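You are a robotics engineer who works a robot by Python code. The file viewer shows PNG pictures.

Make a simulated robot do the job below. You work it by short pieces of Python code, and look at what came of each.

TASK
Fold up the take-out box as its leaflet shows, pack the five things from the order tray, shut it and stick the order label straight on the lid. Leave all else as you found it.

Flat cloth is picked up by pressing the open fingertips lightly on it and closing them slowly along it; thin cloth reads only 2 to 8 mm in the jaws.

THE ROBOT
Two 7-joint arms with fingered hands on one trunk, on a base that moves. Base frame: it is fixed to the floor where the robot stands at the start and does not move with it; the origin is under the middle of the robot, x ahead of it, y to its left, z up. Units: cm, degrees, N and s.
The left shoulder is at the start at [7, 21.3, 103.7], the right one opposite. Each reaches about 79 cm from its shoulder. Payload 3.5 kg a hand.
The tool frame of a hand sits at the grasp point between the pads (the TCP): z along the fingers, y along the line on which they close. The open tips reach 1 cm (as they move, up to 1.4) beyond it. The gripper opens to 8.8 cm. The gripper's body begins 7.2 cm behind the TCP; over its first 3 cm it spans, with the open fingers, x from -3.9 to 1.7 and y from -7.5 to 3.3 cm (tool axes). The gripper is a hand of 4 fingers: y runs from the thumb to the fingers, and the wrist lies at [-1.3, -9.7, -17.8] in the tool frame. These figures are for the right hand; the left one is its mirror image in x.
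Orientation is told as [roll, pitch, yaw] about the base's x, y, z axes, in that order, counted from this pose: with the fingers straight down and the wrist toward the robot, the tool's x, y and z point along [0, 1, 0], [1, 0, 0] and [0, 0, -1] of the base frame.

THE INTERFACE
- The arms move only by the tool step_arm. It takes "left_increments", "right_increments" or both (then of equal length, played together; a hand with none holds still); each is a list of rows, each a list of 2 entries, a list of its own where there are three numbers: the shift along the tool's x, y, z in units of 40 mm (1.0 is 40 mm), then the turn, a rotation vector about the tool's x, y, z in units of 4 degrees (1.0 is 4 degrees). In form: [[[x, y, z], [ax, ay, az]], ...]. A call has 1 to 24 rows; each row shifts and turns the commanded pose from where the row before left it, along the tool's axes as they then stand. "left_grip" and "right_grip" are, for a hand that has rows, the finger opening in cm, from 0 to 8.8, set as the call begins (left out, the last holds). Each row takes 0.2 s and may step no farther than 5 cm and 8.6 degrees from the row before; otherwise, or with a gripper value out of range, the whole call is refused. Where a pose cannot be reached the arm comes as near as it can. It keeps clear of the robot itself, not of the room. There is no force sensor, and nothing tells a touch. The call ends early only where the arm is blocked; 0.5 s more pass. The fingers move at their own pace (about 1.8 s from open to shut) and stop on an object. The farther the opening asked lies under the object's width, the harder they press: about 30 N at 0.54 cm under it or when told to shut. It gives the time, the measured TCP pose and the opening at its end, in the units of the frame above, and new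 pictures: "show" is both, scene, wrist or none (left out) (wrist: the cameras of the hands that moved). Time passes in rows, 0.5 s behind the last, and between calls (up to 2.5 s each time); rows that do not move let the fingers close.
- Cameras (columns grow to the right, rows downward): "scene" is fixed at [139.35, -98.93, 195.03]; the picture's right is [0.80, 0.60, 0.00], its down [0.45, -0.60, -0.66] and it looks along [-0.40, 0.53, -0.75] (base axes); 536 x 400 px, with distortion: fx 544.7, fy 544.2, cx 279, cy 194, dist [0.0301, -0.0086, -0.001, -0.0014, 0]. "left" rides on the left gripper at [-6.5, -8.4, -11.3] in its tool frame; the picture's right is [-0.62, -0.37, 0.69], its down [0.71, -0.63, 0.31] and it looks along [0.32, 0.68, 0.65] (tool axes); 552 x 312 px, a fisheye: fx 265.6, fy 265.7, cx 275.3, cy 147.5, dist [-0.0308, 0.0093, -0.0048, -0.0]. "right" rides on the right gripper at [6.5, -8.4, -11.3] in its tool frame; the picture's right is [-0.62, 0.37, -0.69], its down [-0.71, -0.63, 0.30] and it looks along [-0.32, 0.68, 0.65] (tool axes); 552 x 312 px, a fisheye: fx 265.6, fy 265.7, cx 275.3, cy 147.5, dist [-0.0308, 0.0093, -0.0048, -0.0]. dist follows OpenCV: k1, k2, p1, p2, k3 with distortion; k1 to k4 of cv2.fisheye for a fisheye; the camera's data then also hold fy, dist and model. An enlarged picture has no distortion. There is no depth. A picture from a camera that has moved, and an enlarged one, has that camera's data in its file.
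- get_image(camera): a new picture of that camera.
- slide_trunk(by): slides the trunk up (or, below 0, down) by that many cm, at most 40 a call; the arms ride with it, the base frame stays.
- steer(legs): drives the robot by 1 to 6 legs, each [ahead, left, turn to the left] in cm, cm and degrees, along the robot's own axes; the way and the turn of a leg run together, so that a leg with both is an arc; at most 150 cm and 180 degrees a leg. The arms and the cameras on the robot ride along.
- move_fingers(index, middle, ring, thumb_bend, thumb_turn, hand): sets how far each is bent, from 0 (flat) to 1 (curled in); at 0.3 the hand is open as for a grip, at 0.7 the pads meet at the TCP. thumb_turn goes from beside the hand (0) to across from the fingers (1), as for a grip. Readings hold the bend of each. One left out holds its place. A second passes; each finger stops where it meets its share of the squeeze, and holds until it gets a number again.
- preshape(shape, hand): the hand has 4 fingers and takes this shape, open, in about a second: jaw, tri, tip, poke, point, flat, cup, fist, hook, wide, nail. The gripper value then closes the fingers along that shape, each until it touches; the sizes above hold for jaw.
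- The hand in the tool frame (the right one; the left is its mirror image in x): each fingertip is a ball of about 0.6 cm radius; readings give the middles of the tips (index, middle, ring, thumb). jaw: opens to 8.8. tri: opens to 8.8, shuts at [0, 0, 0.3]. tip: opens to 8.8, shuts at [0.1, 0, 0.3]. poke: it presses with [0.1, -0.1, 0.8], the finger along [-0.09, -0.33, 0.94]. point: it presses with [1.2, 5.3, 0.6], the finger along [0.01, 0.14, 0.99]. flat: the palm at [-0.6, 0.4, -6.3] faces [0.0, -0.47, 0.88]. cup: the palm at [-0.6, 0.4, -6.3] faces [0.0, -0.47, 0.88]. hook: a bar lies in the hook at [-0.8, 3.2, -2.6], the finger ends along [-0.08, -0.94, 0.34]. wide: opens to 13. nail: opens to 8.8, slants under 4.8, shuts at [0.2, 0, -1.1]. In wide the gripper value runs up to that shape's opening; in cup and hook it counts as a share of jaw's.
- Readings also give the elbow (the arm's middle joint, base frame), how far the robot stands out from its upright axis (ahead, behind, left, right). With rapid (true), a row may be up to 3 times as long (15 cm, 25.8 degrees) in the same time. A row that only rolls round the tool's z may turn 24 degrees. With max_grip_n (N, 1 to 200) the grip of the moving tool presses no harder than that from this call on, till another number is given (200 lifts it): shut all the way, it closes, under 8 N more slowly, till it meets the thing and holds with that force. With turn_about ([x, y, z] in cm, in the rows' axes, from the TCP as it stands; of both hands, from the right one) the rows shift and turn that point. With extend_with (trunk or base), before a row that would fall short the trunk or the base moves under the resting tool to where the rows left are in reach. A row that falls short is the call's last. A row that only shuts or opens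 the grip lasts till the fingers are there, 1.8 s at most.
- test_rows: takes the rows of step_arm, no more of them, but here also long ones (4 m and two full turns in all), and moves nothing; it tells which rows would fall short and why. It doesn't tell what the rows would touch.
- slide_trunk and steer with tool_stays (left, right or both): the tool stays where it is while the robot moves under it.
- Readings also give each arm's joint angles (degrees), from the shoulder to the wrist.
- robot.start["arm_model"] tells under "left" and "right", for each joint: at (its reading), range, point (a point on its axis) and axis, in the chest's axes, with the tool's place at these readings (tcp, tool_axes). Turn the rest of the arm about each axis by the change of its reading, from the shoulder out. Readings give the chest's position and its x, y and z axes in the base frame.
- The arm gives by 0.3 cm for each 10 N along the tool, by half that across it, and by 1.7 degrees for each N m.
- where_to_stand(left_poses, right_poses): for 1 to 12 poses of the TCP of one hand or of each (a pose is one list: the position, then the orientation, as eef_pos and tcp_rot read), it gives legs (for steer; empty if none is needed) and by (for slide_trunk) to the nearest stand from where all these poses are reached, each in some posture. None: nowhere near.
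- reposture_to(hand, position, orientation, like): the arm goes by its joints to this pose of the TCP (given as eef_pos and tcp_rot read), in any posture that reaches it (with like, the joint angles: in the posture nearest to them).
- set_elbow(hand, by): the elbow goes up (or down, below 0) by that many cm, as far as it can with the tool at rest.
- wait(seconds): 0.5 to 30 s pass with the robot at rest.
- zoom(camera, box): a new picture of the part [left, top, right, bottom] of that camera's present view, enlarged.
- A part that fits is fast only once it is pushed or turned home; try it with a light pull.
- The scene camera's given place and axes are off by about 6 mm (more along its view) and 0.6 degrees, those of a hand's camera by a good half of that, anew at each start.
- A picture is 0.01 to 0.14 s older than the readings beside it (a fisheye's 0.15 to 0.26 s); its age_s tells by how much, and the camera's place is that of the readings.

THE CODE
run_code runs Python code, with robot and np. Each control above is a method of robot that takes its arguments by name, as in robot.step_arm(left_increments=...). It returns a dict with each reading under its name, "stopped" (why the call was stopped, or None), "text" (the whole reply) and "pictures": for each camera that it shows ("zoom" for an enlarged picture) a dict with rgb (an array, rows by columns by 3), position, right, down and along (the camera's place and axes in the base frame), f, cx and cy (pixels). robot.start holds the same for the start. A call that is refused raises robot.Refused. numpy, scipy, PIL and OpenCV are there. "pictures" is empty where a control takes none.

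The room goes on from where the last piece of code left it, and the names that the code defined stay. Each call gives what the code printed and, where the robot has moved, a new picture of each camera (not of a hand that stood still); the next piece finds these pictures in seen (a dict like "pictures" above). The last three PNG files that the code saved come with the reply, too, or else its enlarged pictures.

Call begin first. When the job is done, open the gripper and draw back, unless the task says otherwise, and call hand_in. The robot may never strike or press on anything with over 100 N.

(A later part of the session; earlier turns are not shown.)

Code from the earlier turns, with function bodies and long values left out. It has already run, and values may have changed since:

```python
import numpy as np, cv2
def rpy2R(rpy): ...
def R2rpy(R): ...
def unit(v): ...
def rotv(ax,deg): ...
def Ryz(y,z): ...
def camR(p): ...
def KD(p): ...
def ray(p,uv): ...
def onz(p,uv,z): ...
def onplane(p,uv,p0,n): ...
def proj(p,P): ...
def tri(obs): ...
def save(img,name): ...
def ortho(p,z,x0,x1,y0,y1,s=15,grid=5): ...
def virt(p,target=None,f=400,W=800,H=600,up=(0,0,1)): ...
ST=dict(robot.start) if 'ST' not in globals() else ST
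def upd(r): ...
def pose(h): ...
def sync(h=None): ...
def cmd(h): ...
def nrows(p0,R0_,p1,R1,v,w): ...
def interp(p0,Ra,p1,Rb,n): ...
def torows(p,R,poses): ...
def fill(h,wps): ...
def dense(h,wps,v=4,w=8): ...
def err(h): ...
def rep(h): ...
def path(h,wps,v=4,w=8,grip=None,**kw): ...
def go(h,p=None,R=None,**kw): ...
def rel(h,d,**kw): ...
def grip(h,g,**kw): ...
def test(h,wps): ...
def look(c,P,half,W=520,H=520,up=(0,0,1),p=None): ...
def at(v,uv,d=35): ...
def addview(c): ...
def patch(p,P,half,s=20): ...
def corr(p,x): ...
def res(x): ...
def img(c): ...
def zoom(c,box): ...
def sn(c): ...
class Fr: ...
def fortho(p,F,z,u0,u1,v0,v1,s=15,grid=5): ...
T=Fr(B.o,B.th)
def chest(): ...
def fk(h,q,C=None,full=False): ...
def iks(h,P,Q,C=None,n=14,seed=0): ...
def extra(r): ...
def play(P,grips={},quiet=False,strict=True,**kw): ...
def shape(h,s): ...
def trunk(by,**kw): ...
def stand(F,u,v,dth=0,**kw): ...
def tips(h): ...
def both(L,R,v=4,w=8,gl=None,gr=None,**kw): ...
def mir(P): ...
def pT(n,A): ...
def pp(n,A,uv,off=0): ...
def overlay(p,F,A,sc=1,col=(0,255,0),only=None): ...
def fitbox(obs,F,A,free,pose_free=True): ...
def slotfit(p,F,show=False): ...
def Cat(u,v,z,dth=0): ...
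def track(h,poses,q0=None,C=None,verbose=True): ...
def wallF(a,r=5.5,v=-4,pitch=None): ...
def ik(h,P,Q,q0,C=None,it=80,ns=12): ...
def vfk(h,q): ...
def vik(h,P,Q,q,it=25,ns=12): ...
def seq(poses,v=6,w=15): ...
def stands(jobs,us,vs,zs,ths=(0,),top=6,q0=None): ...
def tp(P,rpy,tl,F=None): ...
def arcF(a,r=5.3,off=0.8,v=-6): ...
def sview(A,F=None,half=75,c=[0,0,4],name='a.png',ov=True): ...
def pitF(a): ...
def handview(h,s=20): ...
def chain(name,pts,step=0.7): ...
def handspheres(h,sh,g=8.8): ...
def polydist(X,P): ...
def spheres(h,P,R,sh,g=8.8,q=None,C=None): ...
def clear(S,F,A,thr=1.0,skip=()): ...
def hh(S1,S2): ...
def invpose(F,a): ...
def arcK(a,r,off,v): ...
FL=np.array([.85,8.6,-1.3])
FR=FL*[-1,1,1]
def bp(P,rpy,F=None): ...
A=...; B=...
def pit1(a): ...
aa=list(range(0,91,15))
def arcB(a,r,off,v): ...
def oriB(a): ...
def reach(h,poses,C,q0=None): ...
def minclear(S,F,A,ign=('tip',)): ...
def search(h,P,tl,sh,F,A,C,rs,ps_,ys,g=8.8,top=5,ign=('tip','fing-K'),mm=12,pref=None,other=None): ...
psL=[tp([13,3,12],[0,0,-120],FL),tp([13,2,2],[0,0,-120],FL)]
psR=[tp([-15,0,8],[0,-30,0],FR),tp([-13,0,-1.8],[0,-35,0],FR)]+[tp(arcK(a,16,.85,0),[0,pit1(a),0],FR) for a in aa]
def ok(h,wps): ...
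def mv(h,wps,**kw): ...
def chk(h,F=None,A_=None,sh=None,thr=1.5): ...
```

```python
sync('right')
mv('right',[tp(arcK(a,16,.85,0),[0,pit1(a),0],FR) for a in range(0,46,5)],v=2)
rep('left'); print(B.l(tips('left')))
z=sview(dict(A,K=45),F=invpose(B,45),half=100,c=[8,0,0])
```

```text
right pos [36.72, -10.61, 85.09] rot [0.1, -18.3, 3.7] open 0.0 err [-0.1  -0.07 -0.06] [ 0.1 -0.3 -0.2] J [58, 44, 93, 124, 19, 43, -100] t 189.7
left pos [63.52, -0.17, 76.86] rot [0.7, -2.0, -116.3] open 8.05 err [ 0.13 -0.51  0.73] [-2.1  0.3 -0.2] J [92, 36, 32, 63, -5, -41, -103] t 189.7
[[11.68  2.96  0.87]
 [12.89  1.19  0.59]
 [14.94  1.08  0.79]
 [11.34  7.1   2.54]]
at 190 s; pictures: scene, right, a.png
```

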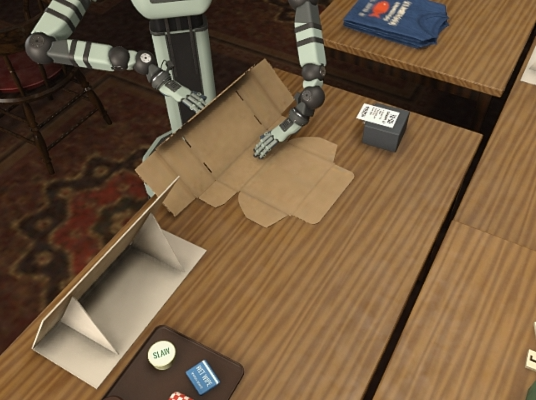

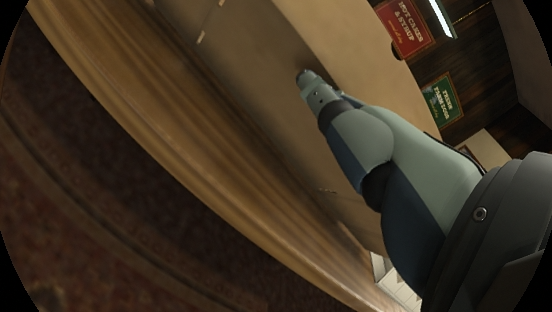

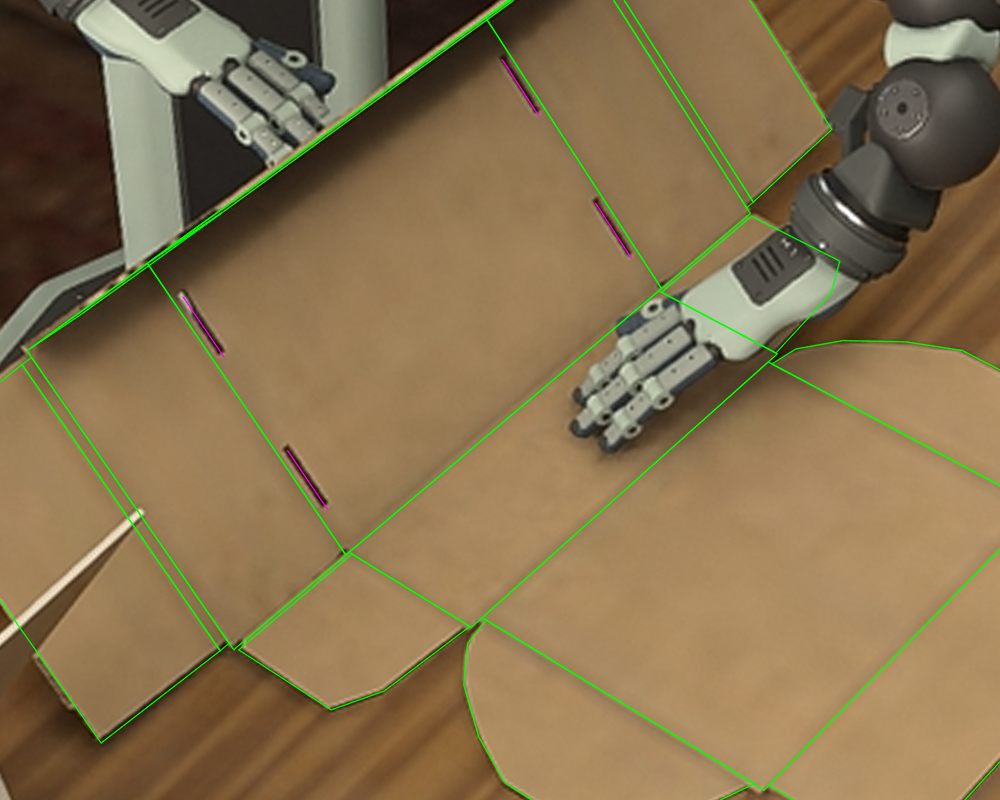

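```python
path('left',[tp([13,2,-1.5],[0,0,-120],FL)],v=1)
mv('right',[tp(arcK(a,16,.85,0),[0,pit1(a),0],FR) for a in range(50,91,5)],v=2)
rep('left'); print(B.l(tips('left')))
z=sview(dict(A,K=90),F=invpose(B,90),half=100,c=[8,0,6])
mv('right',[tp(arcK(a,16,.85,0),[0,pit1(a),0],FR) for a in range(80,39,-10)],v=2.5)
z=sview(dict(A,K=56),F=invpose(B,56),half=100,c=[8,0,6],name='b.png')
```

```text
left pos [63.44, -0.19, 76.5] rot [0.8, -2.3, -116.2] open 0.02 err [ 0.05 -0.53  0.97] [-2.4  0.3 -0.1] J [91, 36, 33, 62, -6, -41, -103] t 190.4
right pos [46.91, -9.84, 92.99] rot [-0.2, -0.7, 3.7] open 0.0 err [-0.13 -0.   -0.04] [-0.2 -0.7 -0.3] J [83, 14, 101, 93, 66, 25, -66] t 193.5
left pos [63.42, -0.21, 76.51] rot [0.9, -2.6, -116.4] open 8.08 err [ 0.03 -0.55  0.98] [-2.7  0.3 -0.3] J [89, 37, 36, 61, -2, -41, -107] t 193.5
[[11.74  2.85  0.68]
 [12.76  1.29  0.32]
 [14.75  0.96  0.46]
 [11.24  7.12  2.23]]
right pos [35.96, -10.67, 83.65] rot [0.2, -20.1, 3.6] open 0.0 err [-0.12 -0.07 -0.15] [ 0.2 -0.1 -0.3] J [53, 45, 92, 124, 8, 41, -110] t 196.7
at 197 s; pictures: scene, right, a.png, b.png
```

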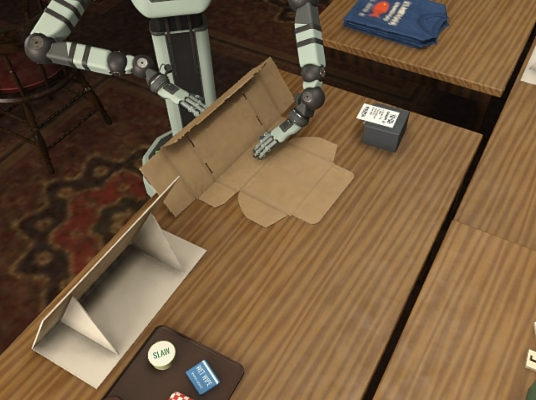

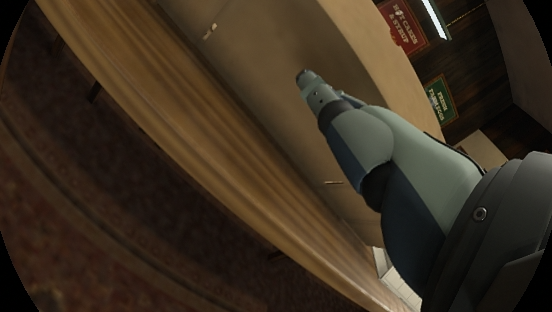

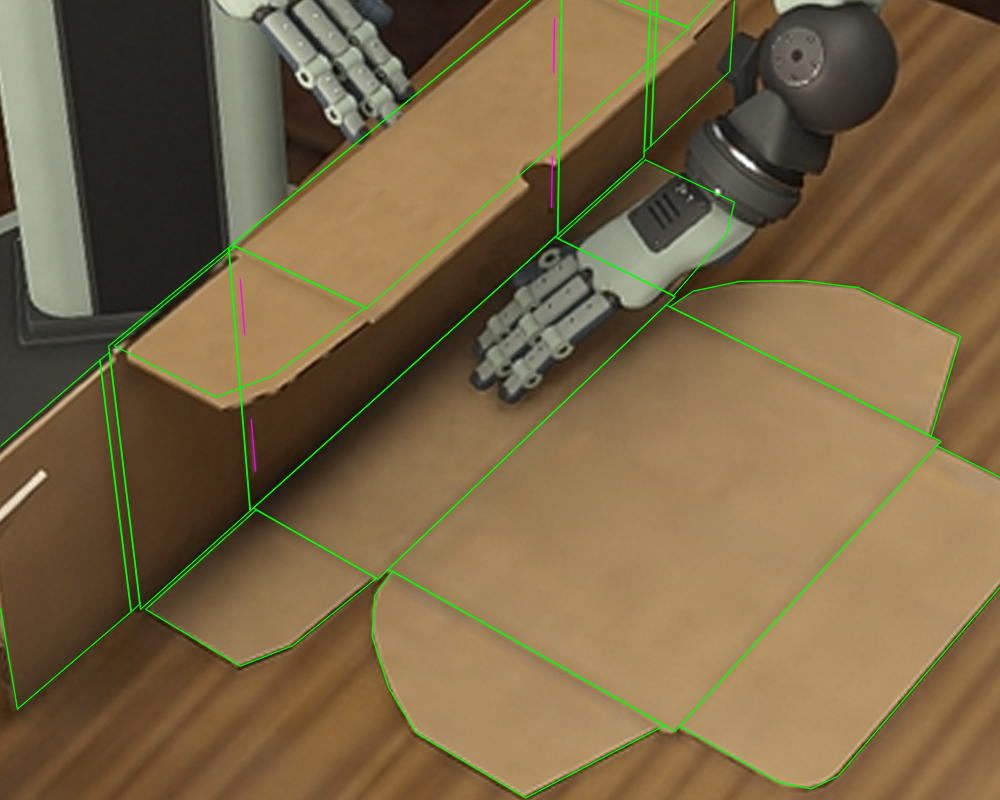

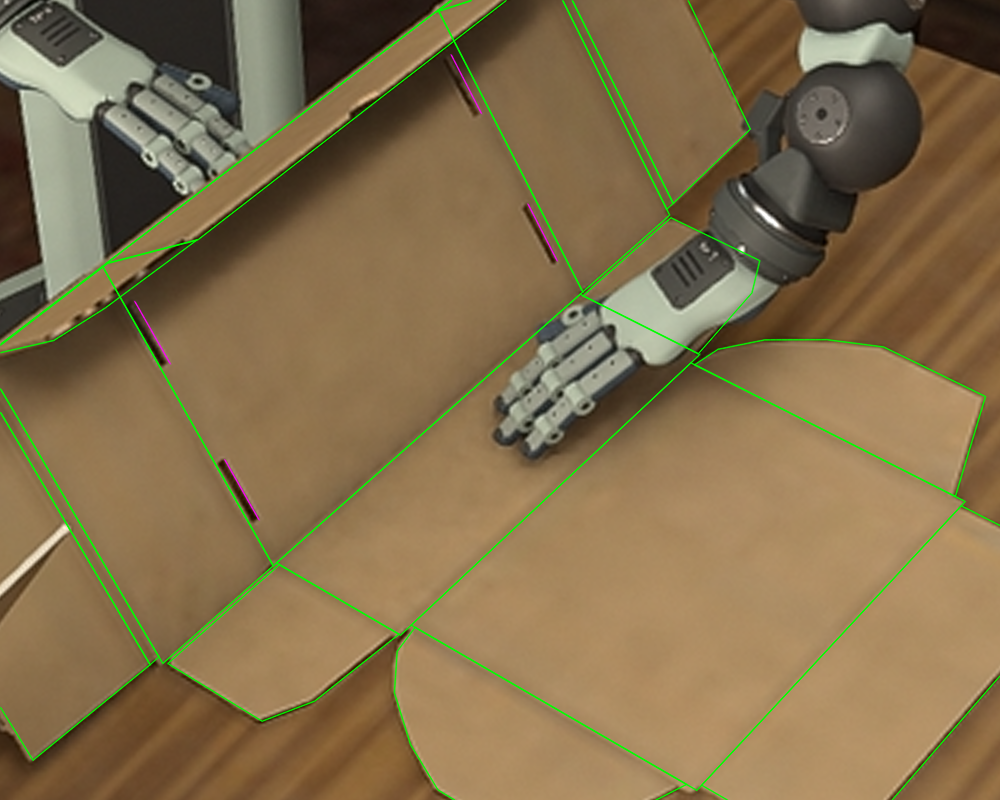

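```python
mv('right',[tp([-9,-3,10],[0,-15,-10],FR),tp([-16,-10,11],[0,-5,-35],FR)],v=3)
mv('left',[tp([13.5,2,1.5],[0,0,-120],FL),tp([18,20,6],[0,0,-115],FL),tp([14,32,12],[0,0,-105],FL)],v=3)
shape('left','point'); upd(robot.wait(seconds=1)); PL=np.array(ST['left_fingertips'][0]); print(ST['left_fingertips'])
def arcI(a,r=11,off=.7,v=26): c,s=np.cos(np.radians(a)),np.sin(np.radians(a)); return [9-r*c+off*s,v,r*s+off*c]
o=[-20,-15,-100]
for a in(55,30,0): print(a,clear(spheres('left',*tp(arcI(a),o,PL),'point'),invpose(B,a),dict(A,K=55),2))
print(chk('right',B,dict(A,K=55),thr=4))
ok('left',[tp(arcI(a),o,PL) for a in(70,55,30,0)])
```

```text
right pos [25.49, -16.71, 87.11] rot [0.1, -5.3, -31.5] open 0.0 err [ 0.02 -0.06 -0.18] [-0.1 -0.3 -0.4] J [95, 32, 69, 143, 84, 53, 14] t 198.8
left pos [59.75, 30.51, 88.91] rot [0.1, -0.1, -101.2] open 8.08 err [-0.37 -0.33 -0.12] [-0.1 -0.1 -0.2] J [170, 56, -48, 104, -8, -43, -116] t 202.0
[[-1.11, 5.18, -0.02], [0.83, -0.6, -4.83], [2.05, -0.82, -5.3], [-1.52, 2.64, -2.28]]
55 {'thumb-Il': 1.5, 'ttip-Il': 1.6, 'fing-Il': 0.9, 'tip-Il': -0.0}
30 {'thumb-Il': 1.4, 'ttip-Il': 1.6, 'fing-Il': 1.1, 'tip-Il': 0.0}
0 {'thumb-Il': 0.9, 'ttip-Il': 1.3, 'fing-Il': 0.1, 'tip-Il': 0.1, 'thumb-table': 1.4, 'ttip-table': 1.8, 'fing-table': 0.6, 'tip-table': 0.6}
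{}
at 204 s; pictures: scene, right, left
```

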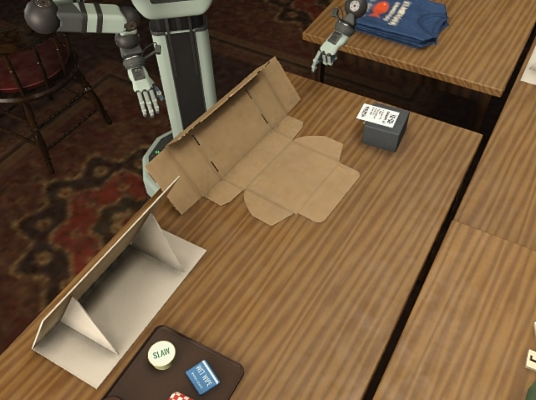

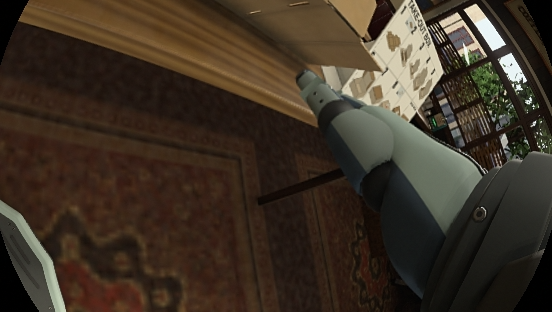

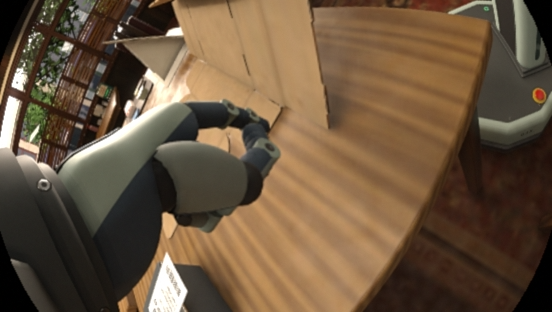

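```python
z=sview(dict(A,K=55),F=invpose(B,55),half=115,c=[12,0,4])
```

```text
at 204 s; pictures: a.png
```

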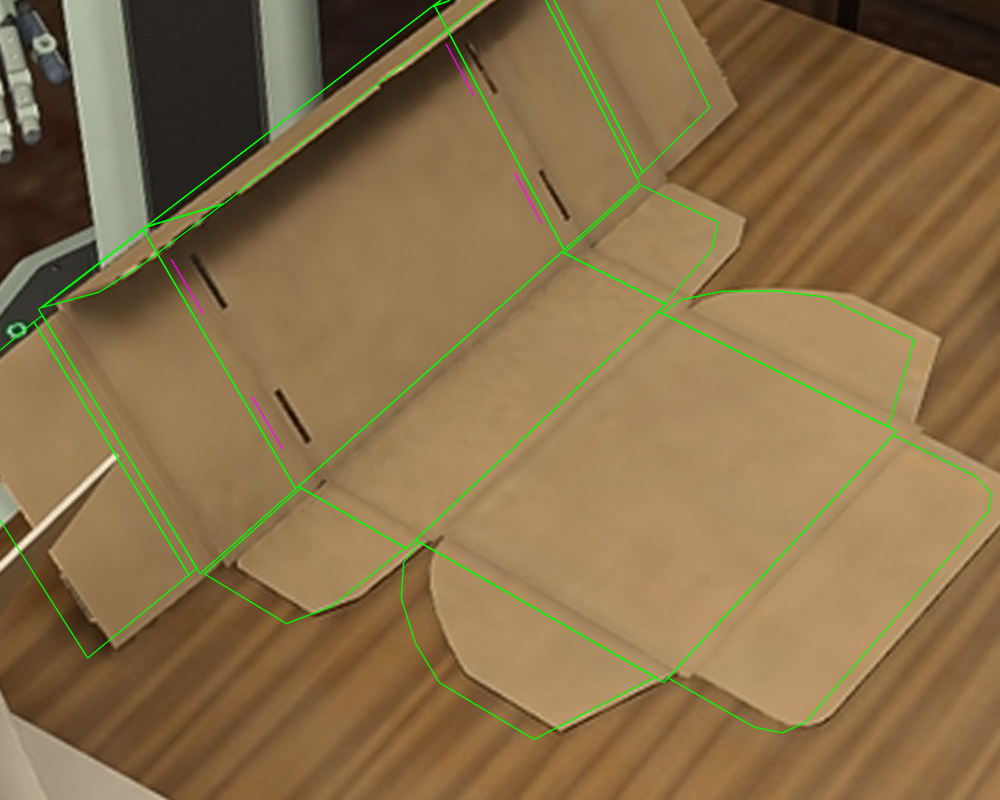

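```python
B,_=fitbox([(z,(562,728),'Dr',(31.3,-19.7)),(z,(940,339),'Dl',(31.3,19.7)),(z,(238,566),'Kr',(9.2,-21.55)),(z,(745,218),'Kl',(15.35,21.55))],B,{},[])
o=[-15,-10,-100]
mv('left',[tp(arcI(72),o,PL),tp(arcI(60),o,PL)],v=2)
mv('left',[tp(arcI(a),o,PL) for a in range(55,-1,-5)],v=1)
A['K']=52
z=sview(A,half=125,c=[6,0,8])
```

```text
Fr([48.52, -9.01, 78.33],3.60) T: [-18.46   2.63] -5.16 {} res [0.6 0.8 0.7 0.2]
left pos [52.53, 22.12, 87.02] rot [-15.2, -10.0, -96.4] open 8.08 err [-0.07  0.02  0.02] [ 0.   0.2 -0. ] J [153, 58, -37, 110, -23, -40, -98] t 206.0
left pos [46.57, 21.5, 77.67] rot [-15.2, -10.0, -96.4] open 8.08 err [ 0.06 -0.21 -0.16] [ 0.   0.2 -0. ] J [132, 70, -21, 113, -16, -27, -112] t 208.8
at 209 s; pictures: scene, left, a.png
```

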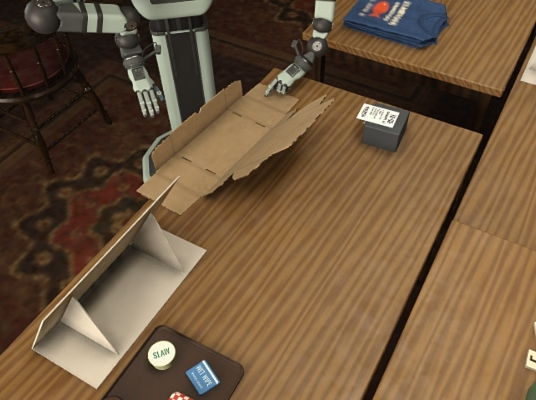

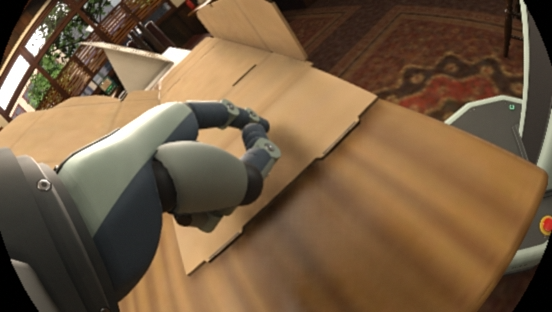

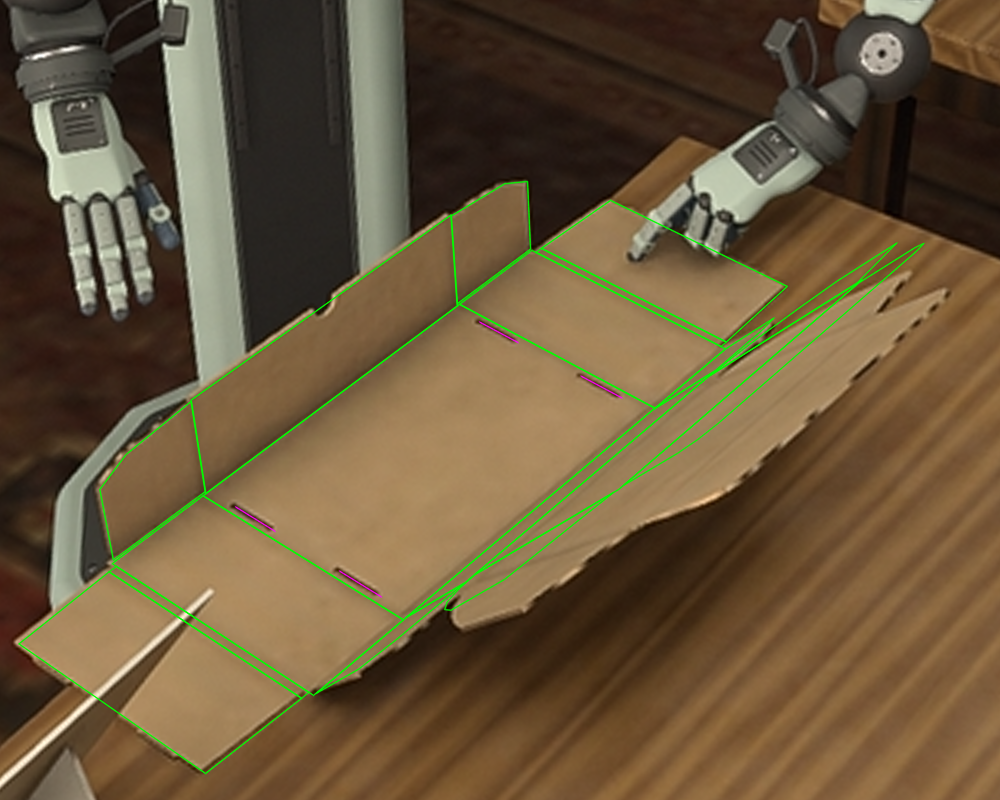

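```python
B,A=fitbox([(z,(252,517),'base',(-4.73,-12.68)),(z,(355,582),'base',(4.73,-12.68)),(z,(496,331),'base',(-4.73,12.68)),(z,(599,386),'base',(4.73,12.68)),(z,(446,213),'F',(-17.15,13.05)),(z,(908,271),'Dl',(31.3,19.7)),(z,(462,629),'Dr',(31.3,-19.7)),(z,(945,289),'T',(41.7,11.2)),(z,(360,675),'Kr',(15.35,-21.55))],B,dict(A,K=45),['F','K','L'])
Cn=chest()
for a in(118,):
    search('right',[3,5,0.4],FR,'flat',B,dict(A,K=a,L=0),Cn,(-15,0,15),(5,10,15,20),(-30,-15,0,15),ign=('tip','fing-base','fing-table'),pref=lambda R:-6*(R@[0,.79,.61])[2]**2*0,top=6)
```

```text
Fr([48.41, -9.29, 78.33],0.80) T: [-18.61   2.37] -7.96 {'F': 78.9, 'K': 43.1, 'L': 6.8} res [1.3 1.8 1.6 1.5 0.3 2.1 6.9 2.3 3.6]
    24.8 ((15, 10, 15), 29, 2.5, 'palm-F')
    23.8 ((0, 10, 15), 26, 2.1, 'palm-F')
    23.7 ((15, 15, 0), 26, 2.8, 'palm-F')
    23.7 ((15, 10, 0), 29, 1.5, 'palm-F')
    23.7 ((15, 15, 15), 26, 2.1, 'fore-T')
    22.8 ((15, 15, -15), 23, 2.4, 'palm-F')
at 209 s; pictures: none, as the robot has not moved
```

```python
B,A=fitbox([(z,(252,517),'base',(-4.73,-12.68)),(z,(355,582),'base',(4.73,-12.68)),(z,(496,331),'base',(-4.73,12.68)),(z,(599,386),'base',(4.73,12.68)),(z,(446,213),'F',(-17.15,13.05))],B,dict(F=86),['F'])
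_,A=fitbox([(z,(908,271),'Dl',(31.3,19.7)),(z,(462,629),'Dr',(31.3,-19.7))],B,dict(A,K=45),['K','L'],pose_free=False)
shape('right','flat')
oH=[10,12,5]
mv('right',[tp([-9,-6,19],[0,5,-20],FR),tp([3,4,16],oH,FR),tp([3,5,2],oH,FR)],v=3)
print(chk('right'))
mv('right',[tp([3,5,-0.7],oH,FR)],v=1)
print(B.l(tips('right')))
z=sview(A,half=125,c=[6,0,8])
```

```text
Fr([48.3, -9.08, 78.33],3.29) T: [-18.68   2.59] -5.47 {'F': 84.9} res [0.2 0.1 0.1 0.1 0.1]
Fr([48.3, -9.08, 78.33],3.29) T: [-18.68   2.59] -5.47 {'F': 84.9, 'K': 86.9, 'L': -61.4} res [5.7 6.3]
right pos [42.34, -4.49, 80.98] rot [9.9, 11.4, 7.9] open 0.0 err [ 0.04 -0.37 -0.03] [-0.  -0.6 -0.4] J [92, 6, 66, 92, 40, 8, -52] t 213.2
{}
right pos [42.44, -4.18, 78.47] rot [9.7, 10.3, 7.8] open 0.0 err [ 0.14 -0.06  0.16] [-0.1 -1.7 -0.4] J [87, 6, 65, 89, 38, 10, -56] t 214.3
[[ 2.74  6.51  0.92]
 [ 3.79  4.8   0.38]
 [ 3.07  2.86  0.36]
 [-0.34  8.31  3.68]]
at 214 s; pictures: scene, right, a.png
```

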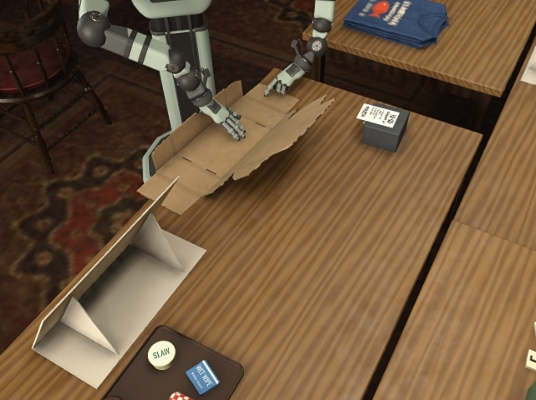

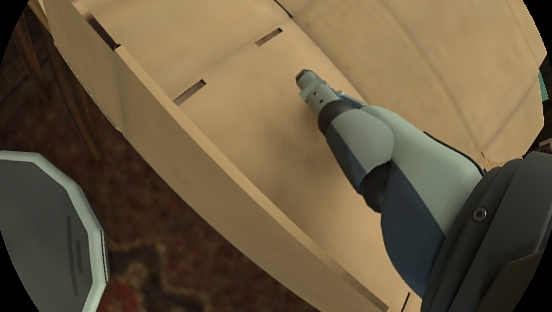

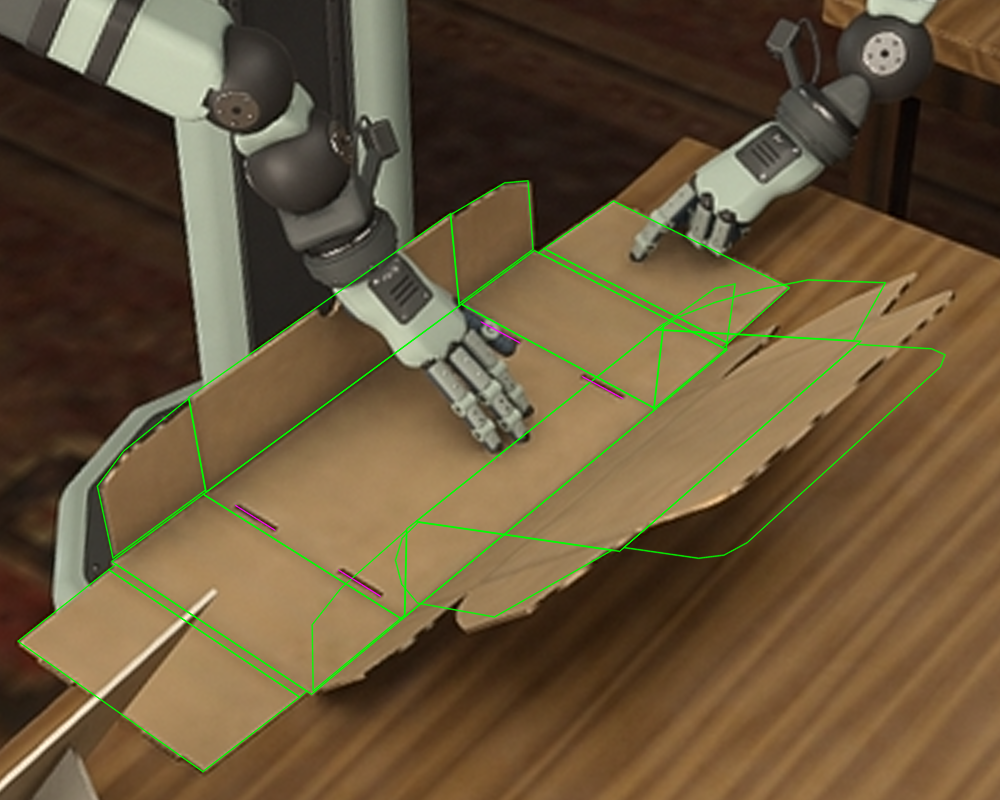

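```python
A={'F':85,'K':45}
_,A=fitbox([(z,(914,273),'Dl',(31.3,19.7)),(z,(951,291),'T',(41.7,11.2)),(z,(777,326),'Kl',(15.35,21.55))],B,A,['K','L'],pose_free=False)
save(overlay(z,B,A),'a.png')
Cn=chest()
for vv in(7,10):
  for a in(A['K'],):
    n=np.array([-np.sin(np.radians(a)),0,np.cos(np.radians(a))]); print(a,vv)
    search('left',arcB(a,6.3,1.2,vv),PL,'point',B,dict(A,K=a),Cn,(-45,-30,-15,0),range(-65,-14,10),range(-125,-64,10),top=6,mm=8)
```

```text
Fr([48.3, -9.08, 78.33],3.29) T: [-18.68   2.59] -5.47 {'F': 85.0, 'K': 47.5, 'L': -1.5} res [0.5 0.6 0.4]
47.478786210172785 7
    10.9 ((-45, -25, -75), 26, 0.3, 'ttip-K')
    10.8 ((-45, -35, -65), 29, 0.2, 'ttip-K')
    9.2 ((-45, -35, -75), 21, 0.3, 'fing-table')
    9.2 ((-45, -15, -85), 21, 0.3, 'ttip-K')
    7.4 ((-30, -35, -85), 25, 0.0, 'fing-L')
    7.0 ((-45, -15, -75), 31, -0.2, 'thumb-K')
47.478786210172785 10
    11.4 ((-45, -25, -75), 28, 0.3, 'ttip-K')
    11.0 ((-45, -35, -65), 31, 0.2, 'ttip-Kl')
    9.9 ((-45, -15, -85), 23, 0.3, 'ttip-K')
    9.7 ((-45, -35, -75), 22, 0.3, 'fing-table')
    7.9 ((-30, -35, -85), 26, 0.0, 'fing-L')
    7.3 ((-30, -45, -75), 28, -0.1, 'flange-table')
at 214 s; pictures: a.png
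```

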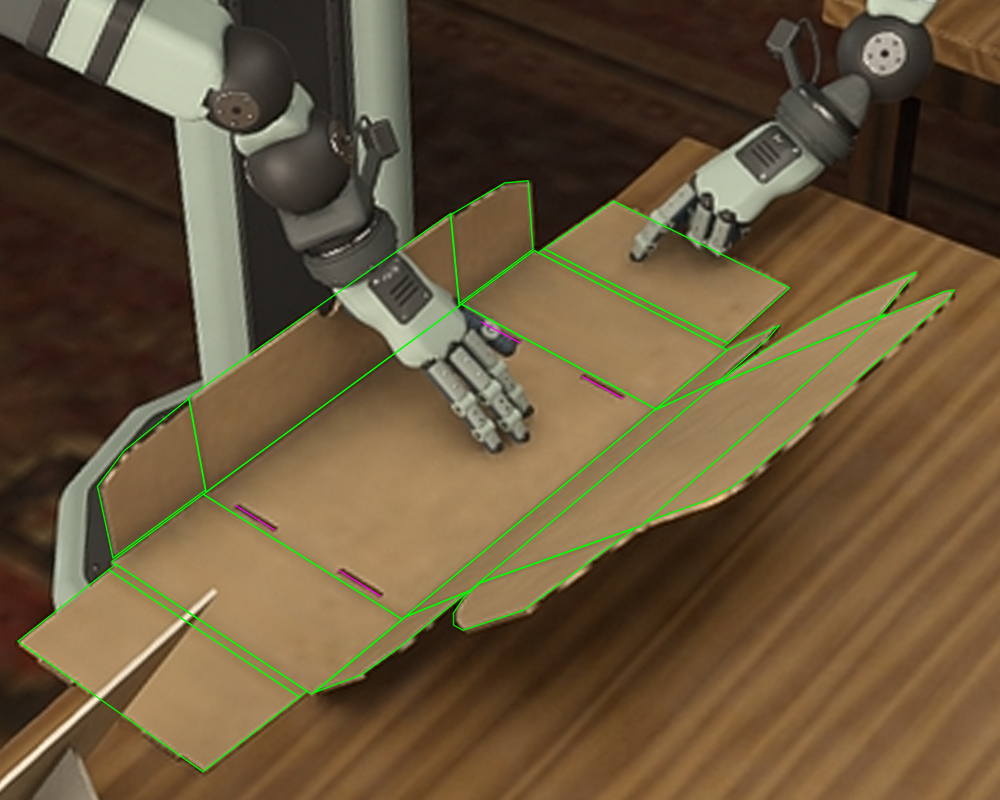

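```python
def oriB(a): return [np.interp(a,[50,80,137],[-42,-30,-20]),np.interp(a,[50,90,137],[-28,-22,-5]),np.interp(a,[50,80,137],[-78,-98,-100])]
def sweep(h,wps,sh,Afun,g=8.8,F=None,thr=1.0,every=1,ign=(),other=None):
    ps=fill(h,wps); q=np.array(ST[h+'_joint angles']); p0=cmd(h)
    for i,ps_ in enumerate(ps):
        worst={}
        for P,Q in interp(*p0,*ps_,nrows(*p0,*ps_,3,10)):
            q,e=ik(h,P,Q,q,ns=4); S=spheres(h,P,Q,sh,g,q)
            c=clear(S,F or B,Afun(i) if callable(Afun) else Afun,thr)
            if other is not None:
                d=hh(S,other)
                if d[0]<thr+1: c['OTHER '+d[1]+'/'+d[2]]=d[0]
            for k,v_ in c.items():
                if not any(k.startswith(j) for j in ign): worst[str(k)]=min(worst.get(str(k),9),v_)
        p0=ps_; print(i,np.round(q).astype(int).tolist(),round(e,1),worst)
def now(h): return spheres(h,*pose(h),ST[h+'_shape'],ST[h+'_opening'],ST[h+'_joint angles'])
vv=7
ent=[tp([-1,26,4],[-15,-10,-100],PL),tp([12,27,6],oriB(47),PL),tp(arcB(47,6.6,1.3,24),oriB(47),PL),tp(arcB(47,6.6,1.3,vv),oriB(47),PL)]
sweep('left',ent,'point',A)
aa=[47,55,65,80,95,110,118]
for a in aa:
    ps_=tp(arcB(a,6.3,.85,vv),oriB(a),PL); print(a,clear(spheres('left',*ps_,'point'),B,dict(A,K=a,L=0),.8),chk('right',A_=dict(A,K=a,L=0)))
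ok('left',ent+[tp(arcB(a,6.3,.85,vv),oriB(a),PL) for a in aa+[137]])
```

```text
0 [132, 58, -29, 114, -32, -28, -104] 0.0 {}
1 [33, 72, 88, 57, -53, -74, -54] 0.0 {}
2 [34, 64, 95, 47, -36, -79, -64] 0.0 {}
3 [53, 48, 80, 45, -27, -64, -65] 0.0 {'fing-Kl': 0.4, 'tip-Kl': 0.4, 'ttip-Kl': 0.5, 'thumb-Kl': 0.8, 'fing-K': 0.4, 'tip-K': 0.4, 'fing-L': 0.4, 'tip-L': 0.5, 'fing-Dl': 0.4, 'tip-Dl': 0.8, 'ttip-K': 0.5, 'ttip-Dl': 1.0, 'thumb-K': 0.8, 'ttip-L': 0.8}
47 {'thumb-K': 0.3, 'ttip-K': 0.0, 'fing-K': -0.1, 'tip-K': -0.1, 'ttip-L': 0.6, 'fing-L': -0.1, 'tip-L': 0.3, 'thumb-Kl': 0.5, 'fing-Dl': 0.3} {'fing-base': 0.3, 'tip-base': -0.7, 'palm-F': 0.9, 'fing-table': 0.8, 'tip-table': -0.3}
55 {'thumb-K': 0.4, 'ttip-K': 0.2, 'fing-K': -0.0, 'tip-K': -0.1, 'ttip-L': 0.6, 'fing-L': 0.1, 'tip-L': 0.4, 'thumb-Kl': 0.6} {'fing-base': 0.3, 'tip-base': -0.7, 'palm-F': 0.9, 'fing-table': 0.8, 'tip-table': -0.3}
65 {'thumb-K': 0.7, 'ttip-K': 0.5, 'fing-K': 0.1, 'tip-K': -0.1, 'ttip-L': 0.7, 'fing-L': 0.4, 'tip-L': 0.5} {'fing-base': 0.3, 'tip-base': -0.7, 'palm-F': 0.9, 'fing-table': 0.8, 'tip-table': -0.3}
80 {'fing-K': 0.4, 'tip-K': -0.1, 'fing-L': 0.7, 'tip-L': 0.7} {'fing-base': 0.3, 'tip-base': -0.7, 'palm-F': 0.9, 'fing-table': 0.8, 'tip-table': -0.3}
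95 {'fing-K': 0.6, 'tip-K': -0.1} {'fing-base': 0.3, 'tip-base': -0.7, 'palm-F': 0.9, 'fing-table': 0.8, 'tip-table': -0.3}
110 {'fing-K': 0.8, 'tip-K': -0.1} {'fing-base': 0.3, 'tip-base': -0.7, 'palm-F': 0.9, 'fing-table': 0.8, 'tip-table': -0.3}
118 {'tip-K': -0.1} {'fing-base': 0.3, 'tip-base': -0.7, 'palm-F': 0.9, 'fing-table': 0.8, 'tip-table': -0.3}
at 214 s; pictures: scene
```

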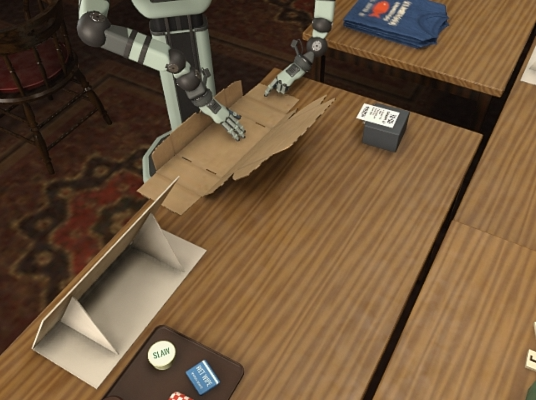

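```python
mv('left',ent[:3],v=2.5,w=6)
print(chk('left',thr=3),T.l(ST['left_elbow']),B.l(tips('left'))[0])
a=virt(img('left'),B.w([14,10,4]),f=380,W=800,H=600); save(overlay(a,B,A),'a.png')
```

```text
left pos [60.78, 19.79, 79.29] rot [-42.0, -27.9, -74.8] open 8.08 err [-0.24 -0.2   0.12] [ 0.1  0.  -0.1] J [34, 63, 93, 45, -47, -79, -55] t 217.2
{'fing-Kl': 2.5, 'tip-Kl': 1.7, 'palm-table': 2.8, 'fing-table': 1.3, 'tip-table': 1.7, 'flange-table': 2.6} [-11.7   52.77  24.52] [14.13 23.71  4.1 ]
at 217 s; pictures: scene, left, a.png
```

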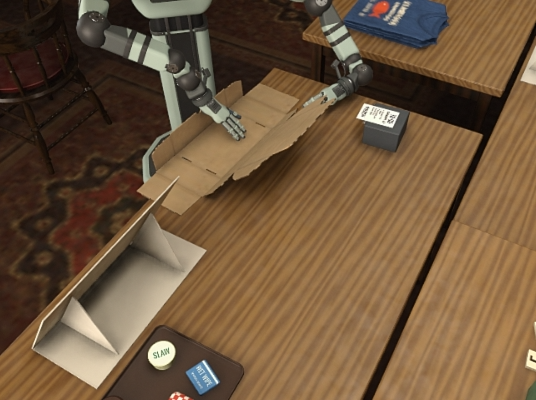

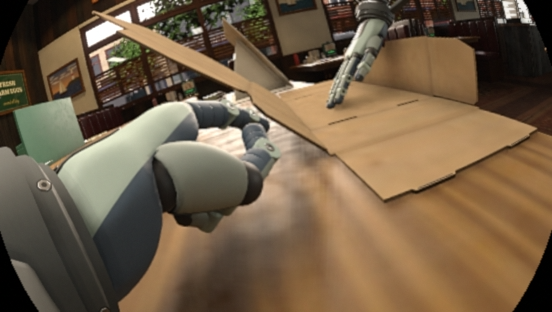

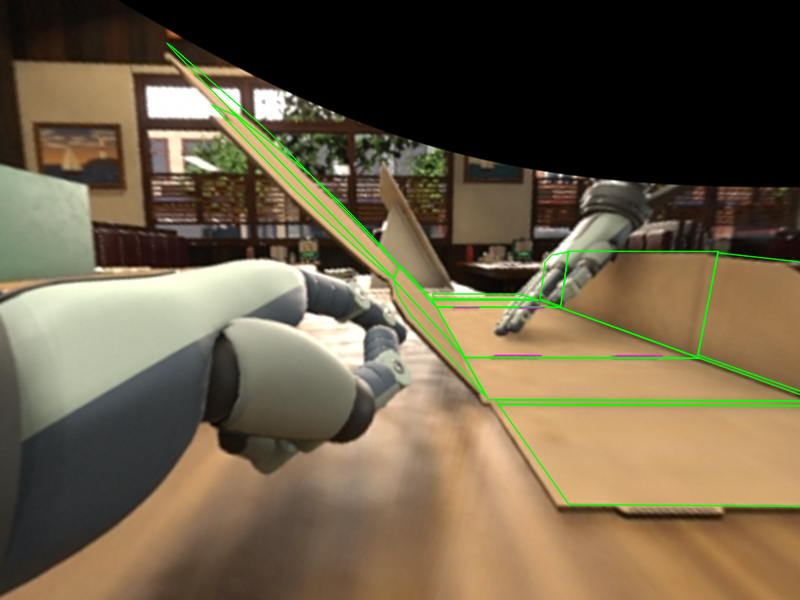

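```python
mv('left',[tp(arcB(45,6.8,1.5,23),oriB(47),PL),tp(arcB(45,6.8,1.4,vv),oriB(47),PL)],v=2)
mv('left',[tp(arcB(a,6.3,.85,vv),oriB(a),PL) for a in range(48,91,6)],v=1,w=4)
rep('right'); z=sview(dict(A,K=90,L=0),half=140,c=[6,0,12],name='b.png')
a=virt(img('left'),B.w([9,5,6]),f=380,W=800,H=600); save(overlay(a,B,dict(A,K=90,L=0)),'a.png')
```

```text
left pos [62.34, 2.79, 79.3] rot [-41.9, -27.9, -74.9] open 8.08 err [-0.   -0.25  0.25] [ 0.1 -0.1 -0.1] J [53, 45, 76, 38, -39, -65, -54] t 219.7
left pos [59.27, 2.94, 82.06] rot [-28.1, -21.8, -95.2] open 8.08 err [ 0.17 -0.03 -0.13] [ 0.2 -0.2 -0.1] J [83, 48, 36, 60, -42, -54, -61] t 221.8
right pos [42.57, -4.23, 78.65] rot [9.8, 9.8, 7.9] open 0.0 err [ 0.27 -0.11  0.34] [ 0.1 -2.2 -0.4] J [87, 7, 65, 90, 37, 11, -56] t 221.8
at 222 s; pictures: scene, left, b.png, a.png
```

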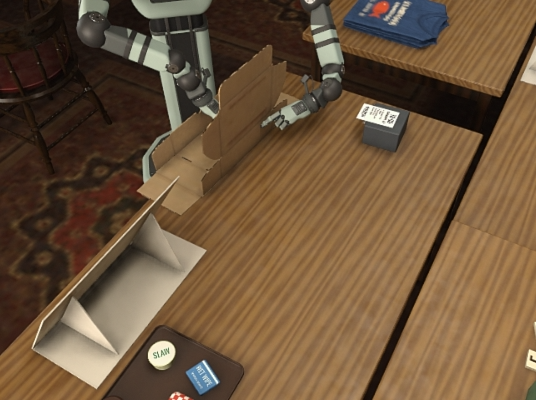

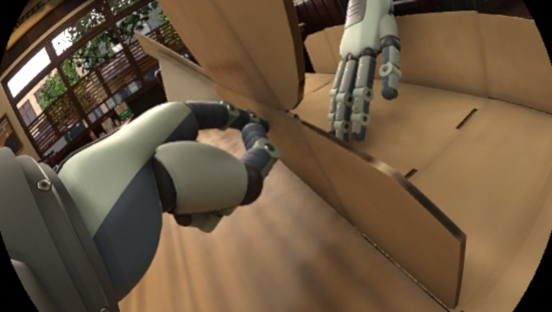

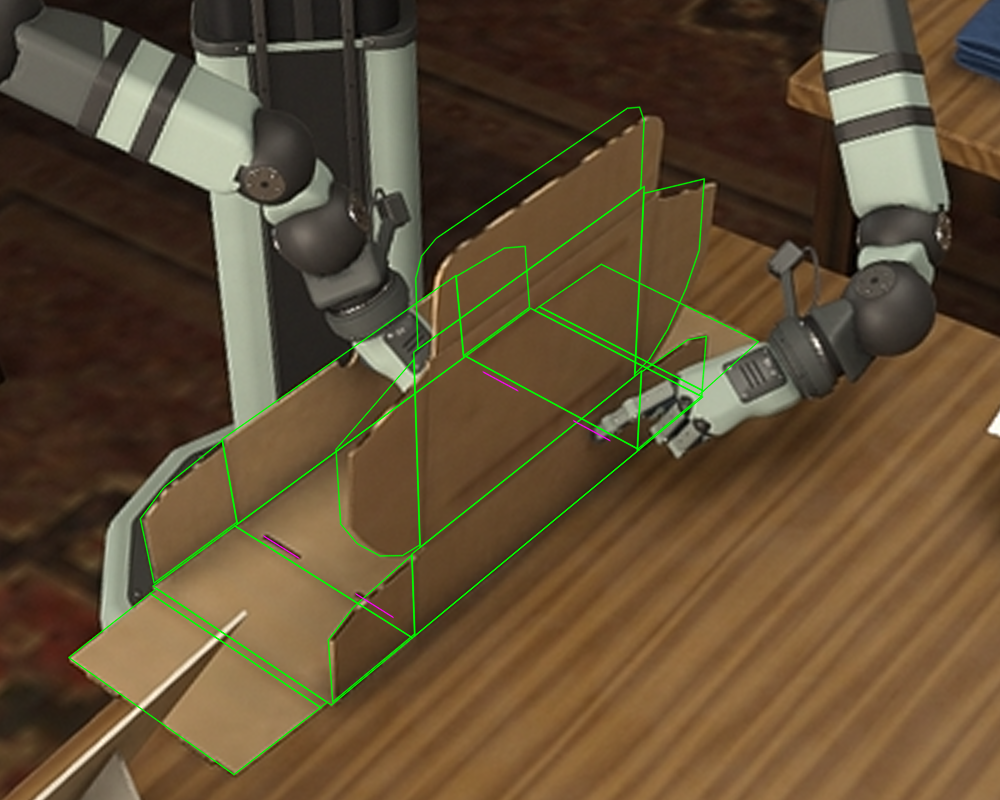

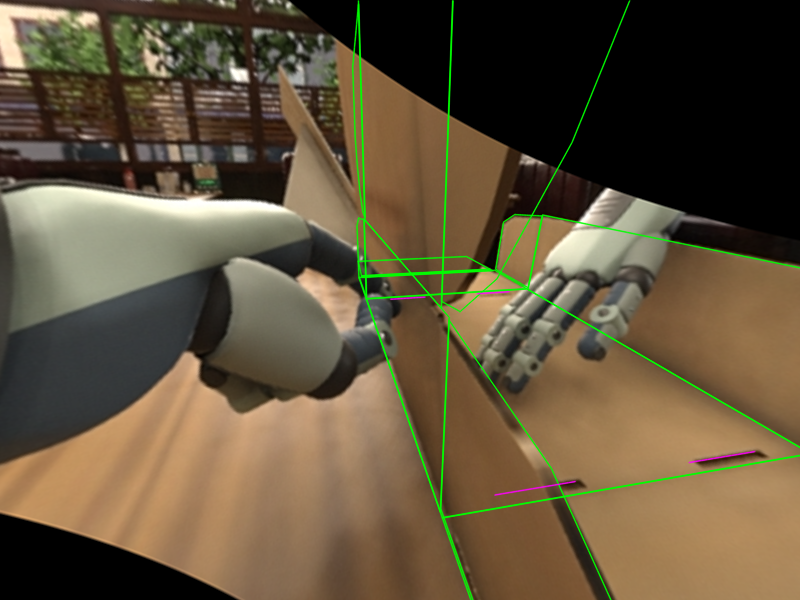

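```python
mv('left',[tp(arcB(a,6.3,.85,vv),oriB(a),PL) for a in range(96,121,6)],v=1,w=4)
rep('right'); z1=sview(dict(A,K=117,L=0),half=140,c=[6,0,12],name='b.png')
mv('left',[tp(arcB(a,6.3,.85,vv),oriB(a),PL) for a in list(range(112,71,-8))+[64]],v=1,w=4)
upd(robot.wait(seconds=1))
z=sview(dict(A,K=75,L=0),half=140,c=[6,0,12])
```

```text
left pos [56.1, 3.12, 83.02] rot [-22.8, -11.2, -95.5] open 0.0 err [ 0.08 -0.02  0.25] [-0.1 -0.2  0.6] J [105, 42, 12, 82, -34, -37, -66] t 223.3
right pos [42.76, -4.32, 78.72] rot [9.7, 9.5, 7.8] open 0.0 err [ 0.46 -0.2   0.41] [ 0.1 -2.5 -0.4] J [87, 6, 65, 89, 37, 11, -56] t 223.3
left pos [61.02, 3.05, 80.78] rot [-36.4, -25.9, -84.1] open 8.07 err [ 0.19 -0.01  0.03] [-0.  -0.  -0.1] J [63, 47, 60, 45, -45, -62, -53] t 225.7
at 227 s; pictures: scene, left, b.png, a.png
```

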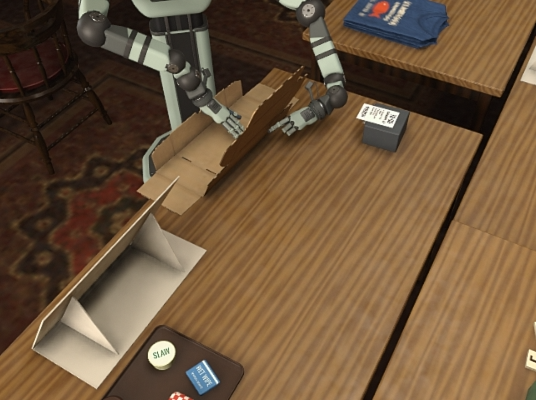

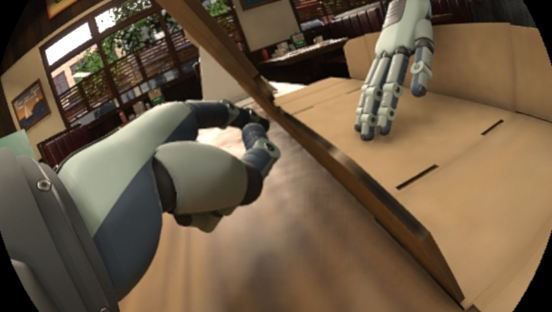

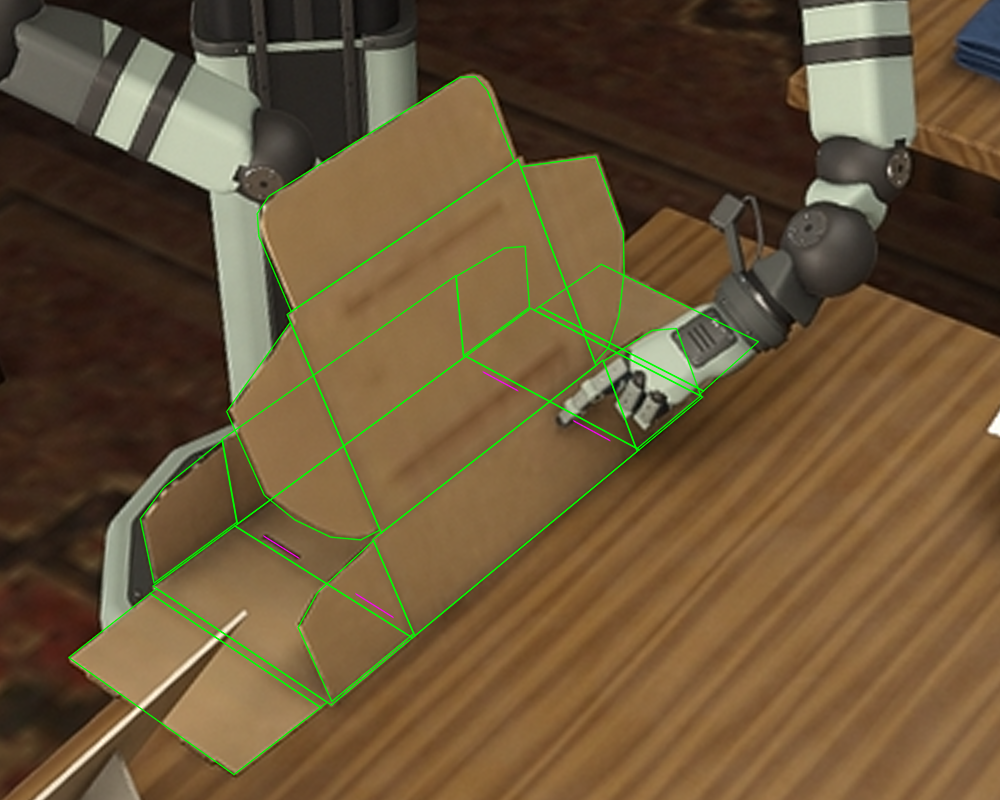

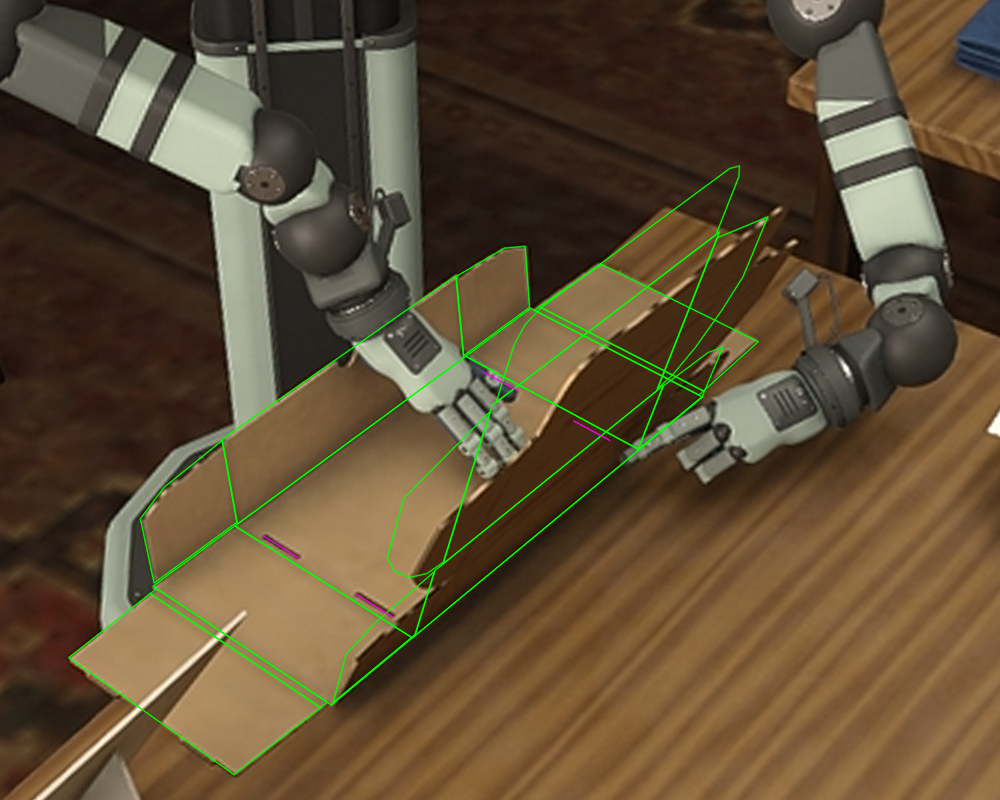

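```python
_,A=fitbox([(z,(797,241),'Dl',(31.3,19.7)),(z,(784,208),'T',(41.7,11.2))],B,dict(A,K=66,L=0),['K'],pose_free=False)
_,_=fitbox([(z1,(598,156),'Dl',(31.3,19.7)),(z1,(229,413),'Dr',(31.3,-19.7))],B,dict(A,K=116,L=0),['K'],pose_free=False)
oS=[0,-25,0]
out=[tp([3,5,2],oH,FR),tp([0,3,13],[5,10,0],FR),tp([-12,2,13],[0,5,-10],FR),tp([-12,5,2],oS,FR),tp([-10.3,6,1.6],oS,FR)]
sweep('right',out,'flat',A); ok('right',out)
print(clear(spheres('right',*out[-1],'flat'),B,dict(A,K=150),3))
```

```text
Fr([48.3, -9.08, 78.33],3.29) T: [-18.68   2.59] -5.47 {'F': 85.0, 'K': 67.6, 'L': 0.0} res [0.1 1. ]
Fr([48.3, -9.08, 78.33],3.29) T: [-18.68   2.59] -5.47 {'F': 85.0, 'K': 116.2, 'L': 0.0} res [0.  0.4]
0 [91, 6, 66, 90, 40, 7, -53] 0.0 {}
1 [111, 11, 67, 109, 45, 6, -35] 0.0 {}
2 [120, 13, 59, 142, 50, 31, -4] 0.0 {}
3 [55, 35, 44, 120, -56, 36, -139] 0.0 {}
4 [53, 32, 48, 118, -53, 38, -139] 0.0 {'tip-F': 0.3}
{'fing-base': 2.7, 'tip-base': 1.5, 'fing-F': 1.6, 'tip-F': 0.3}
at 227 s; pictures: scene
```

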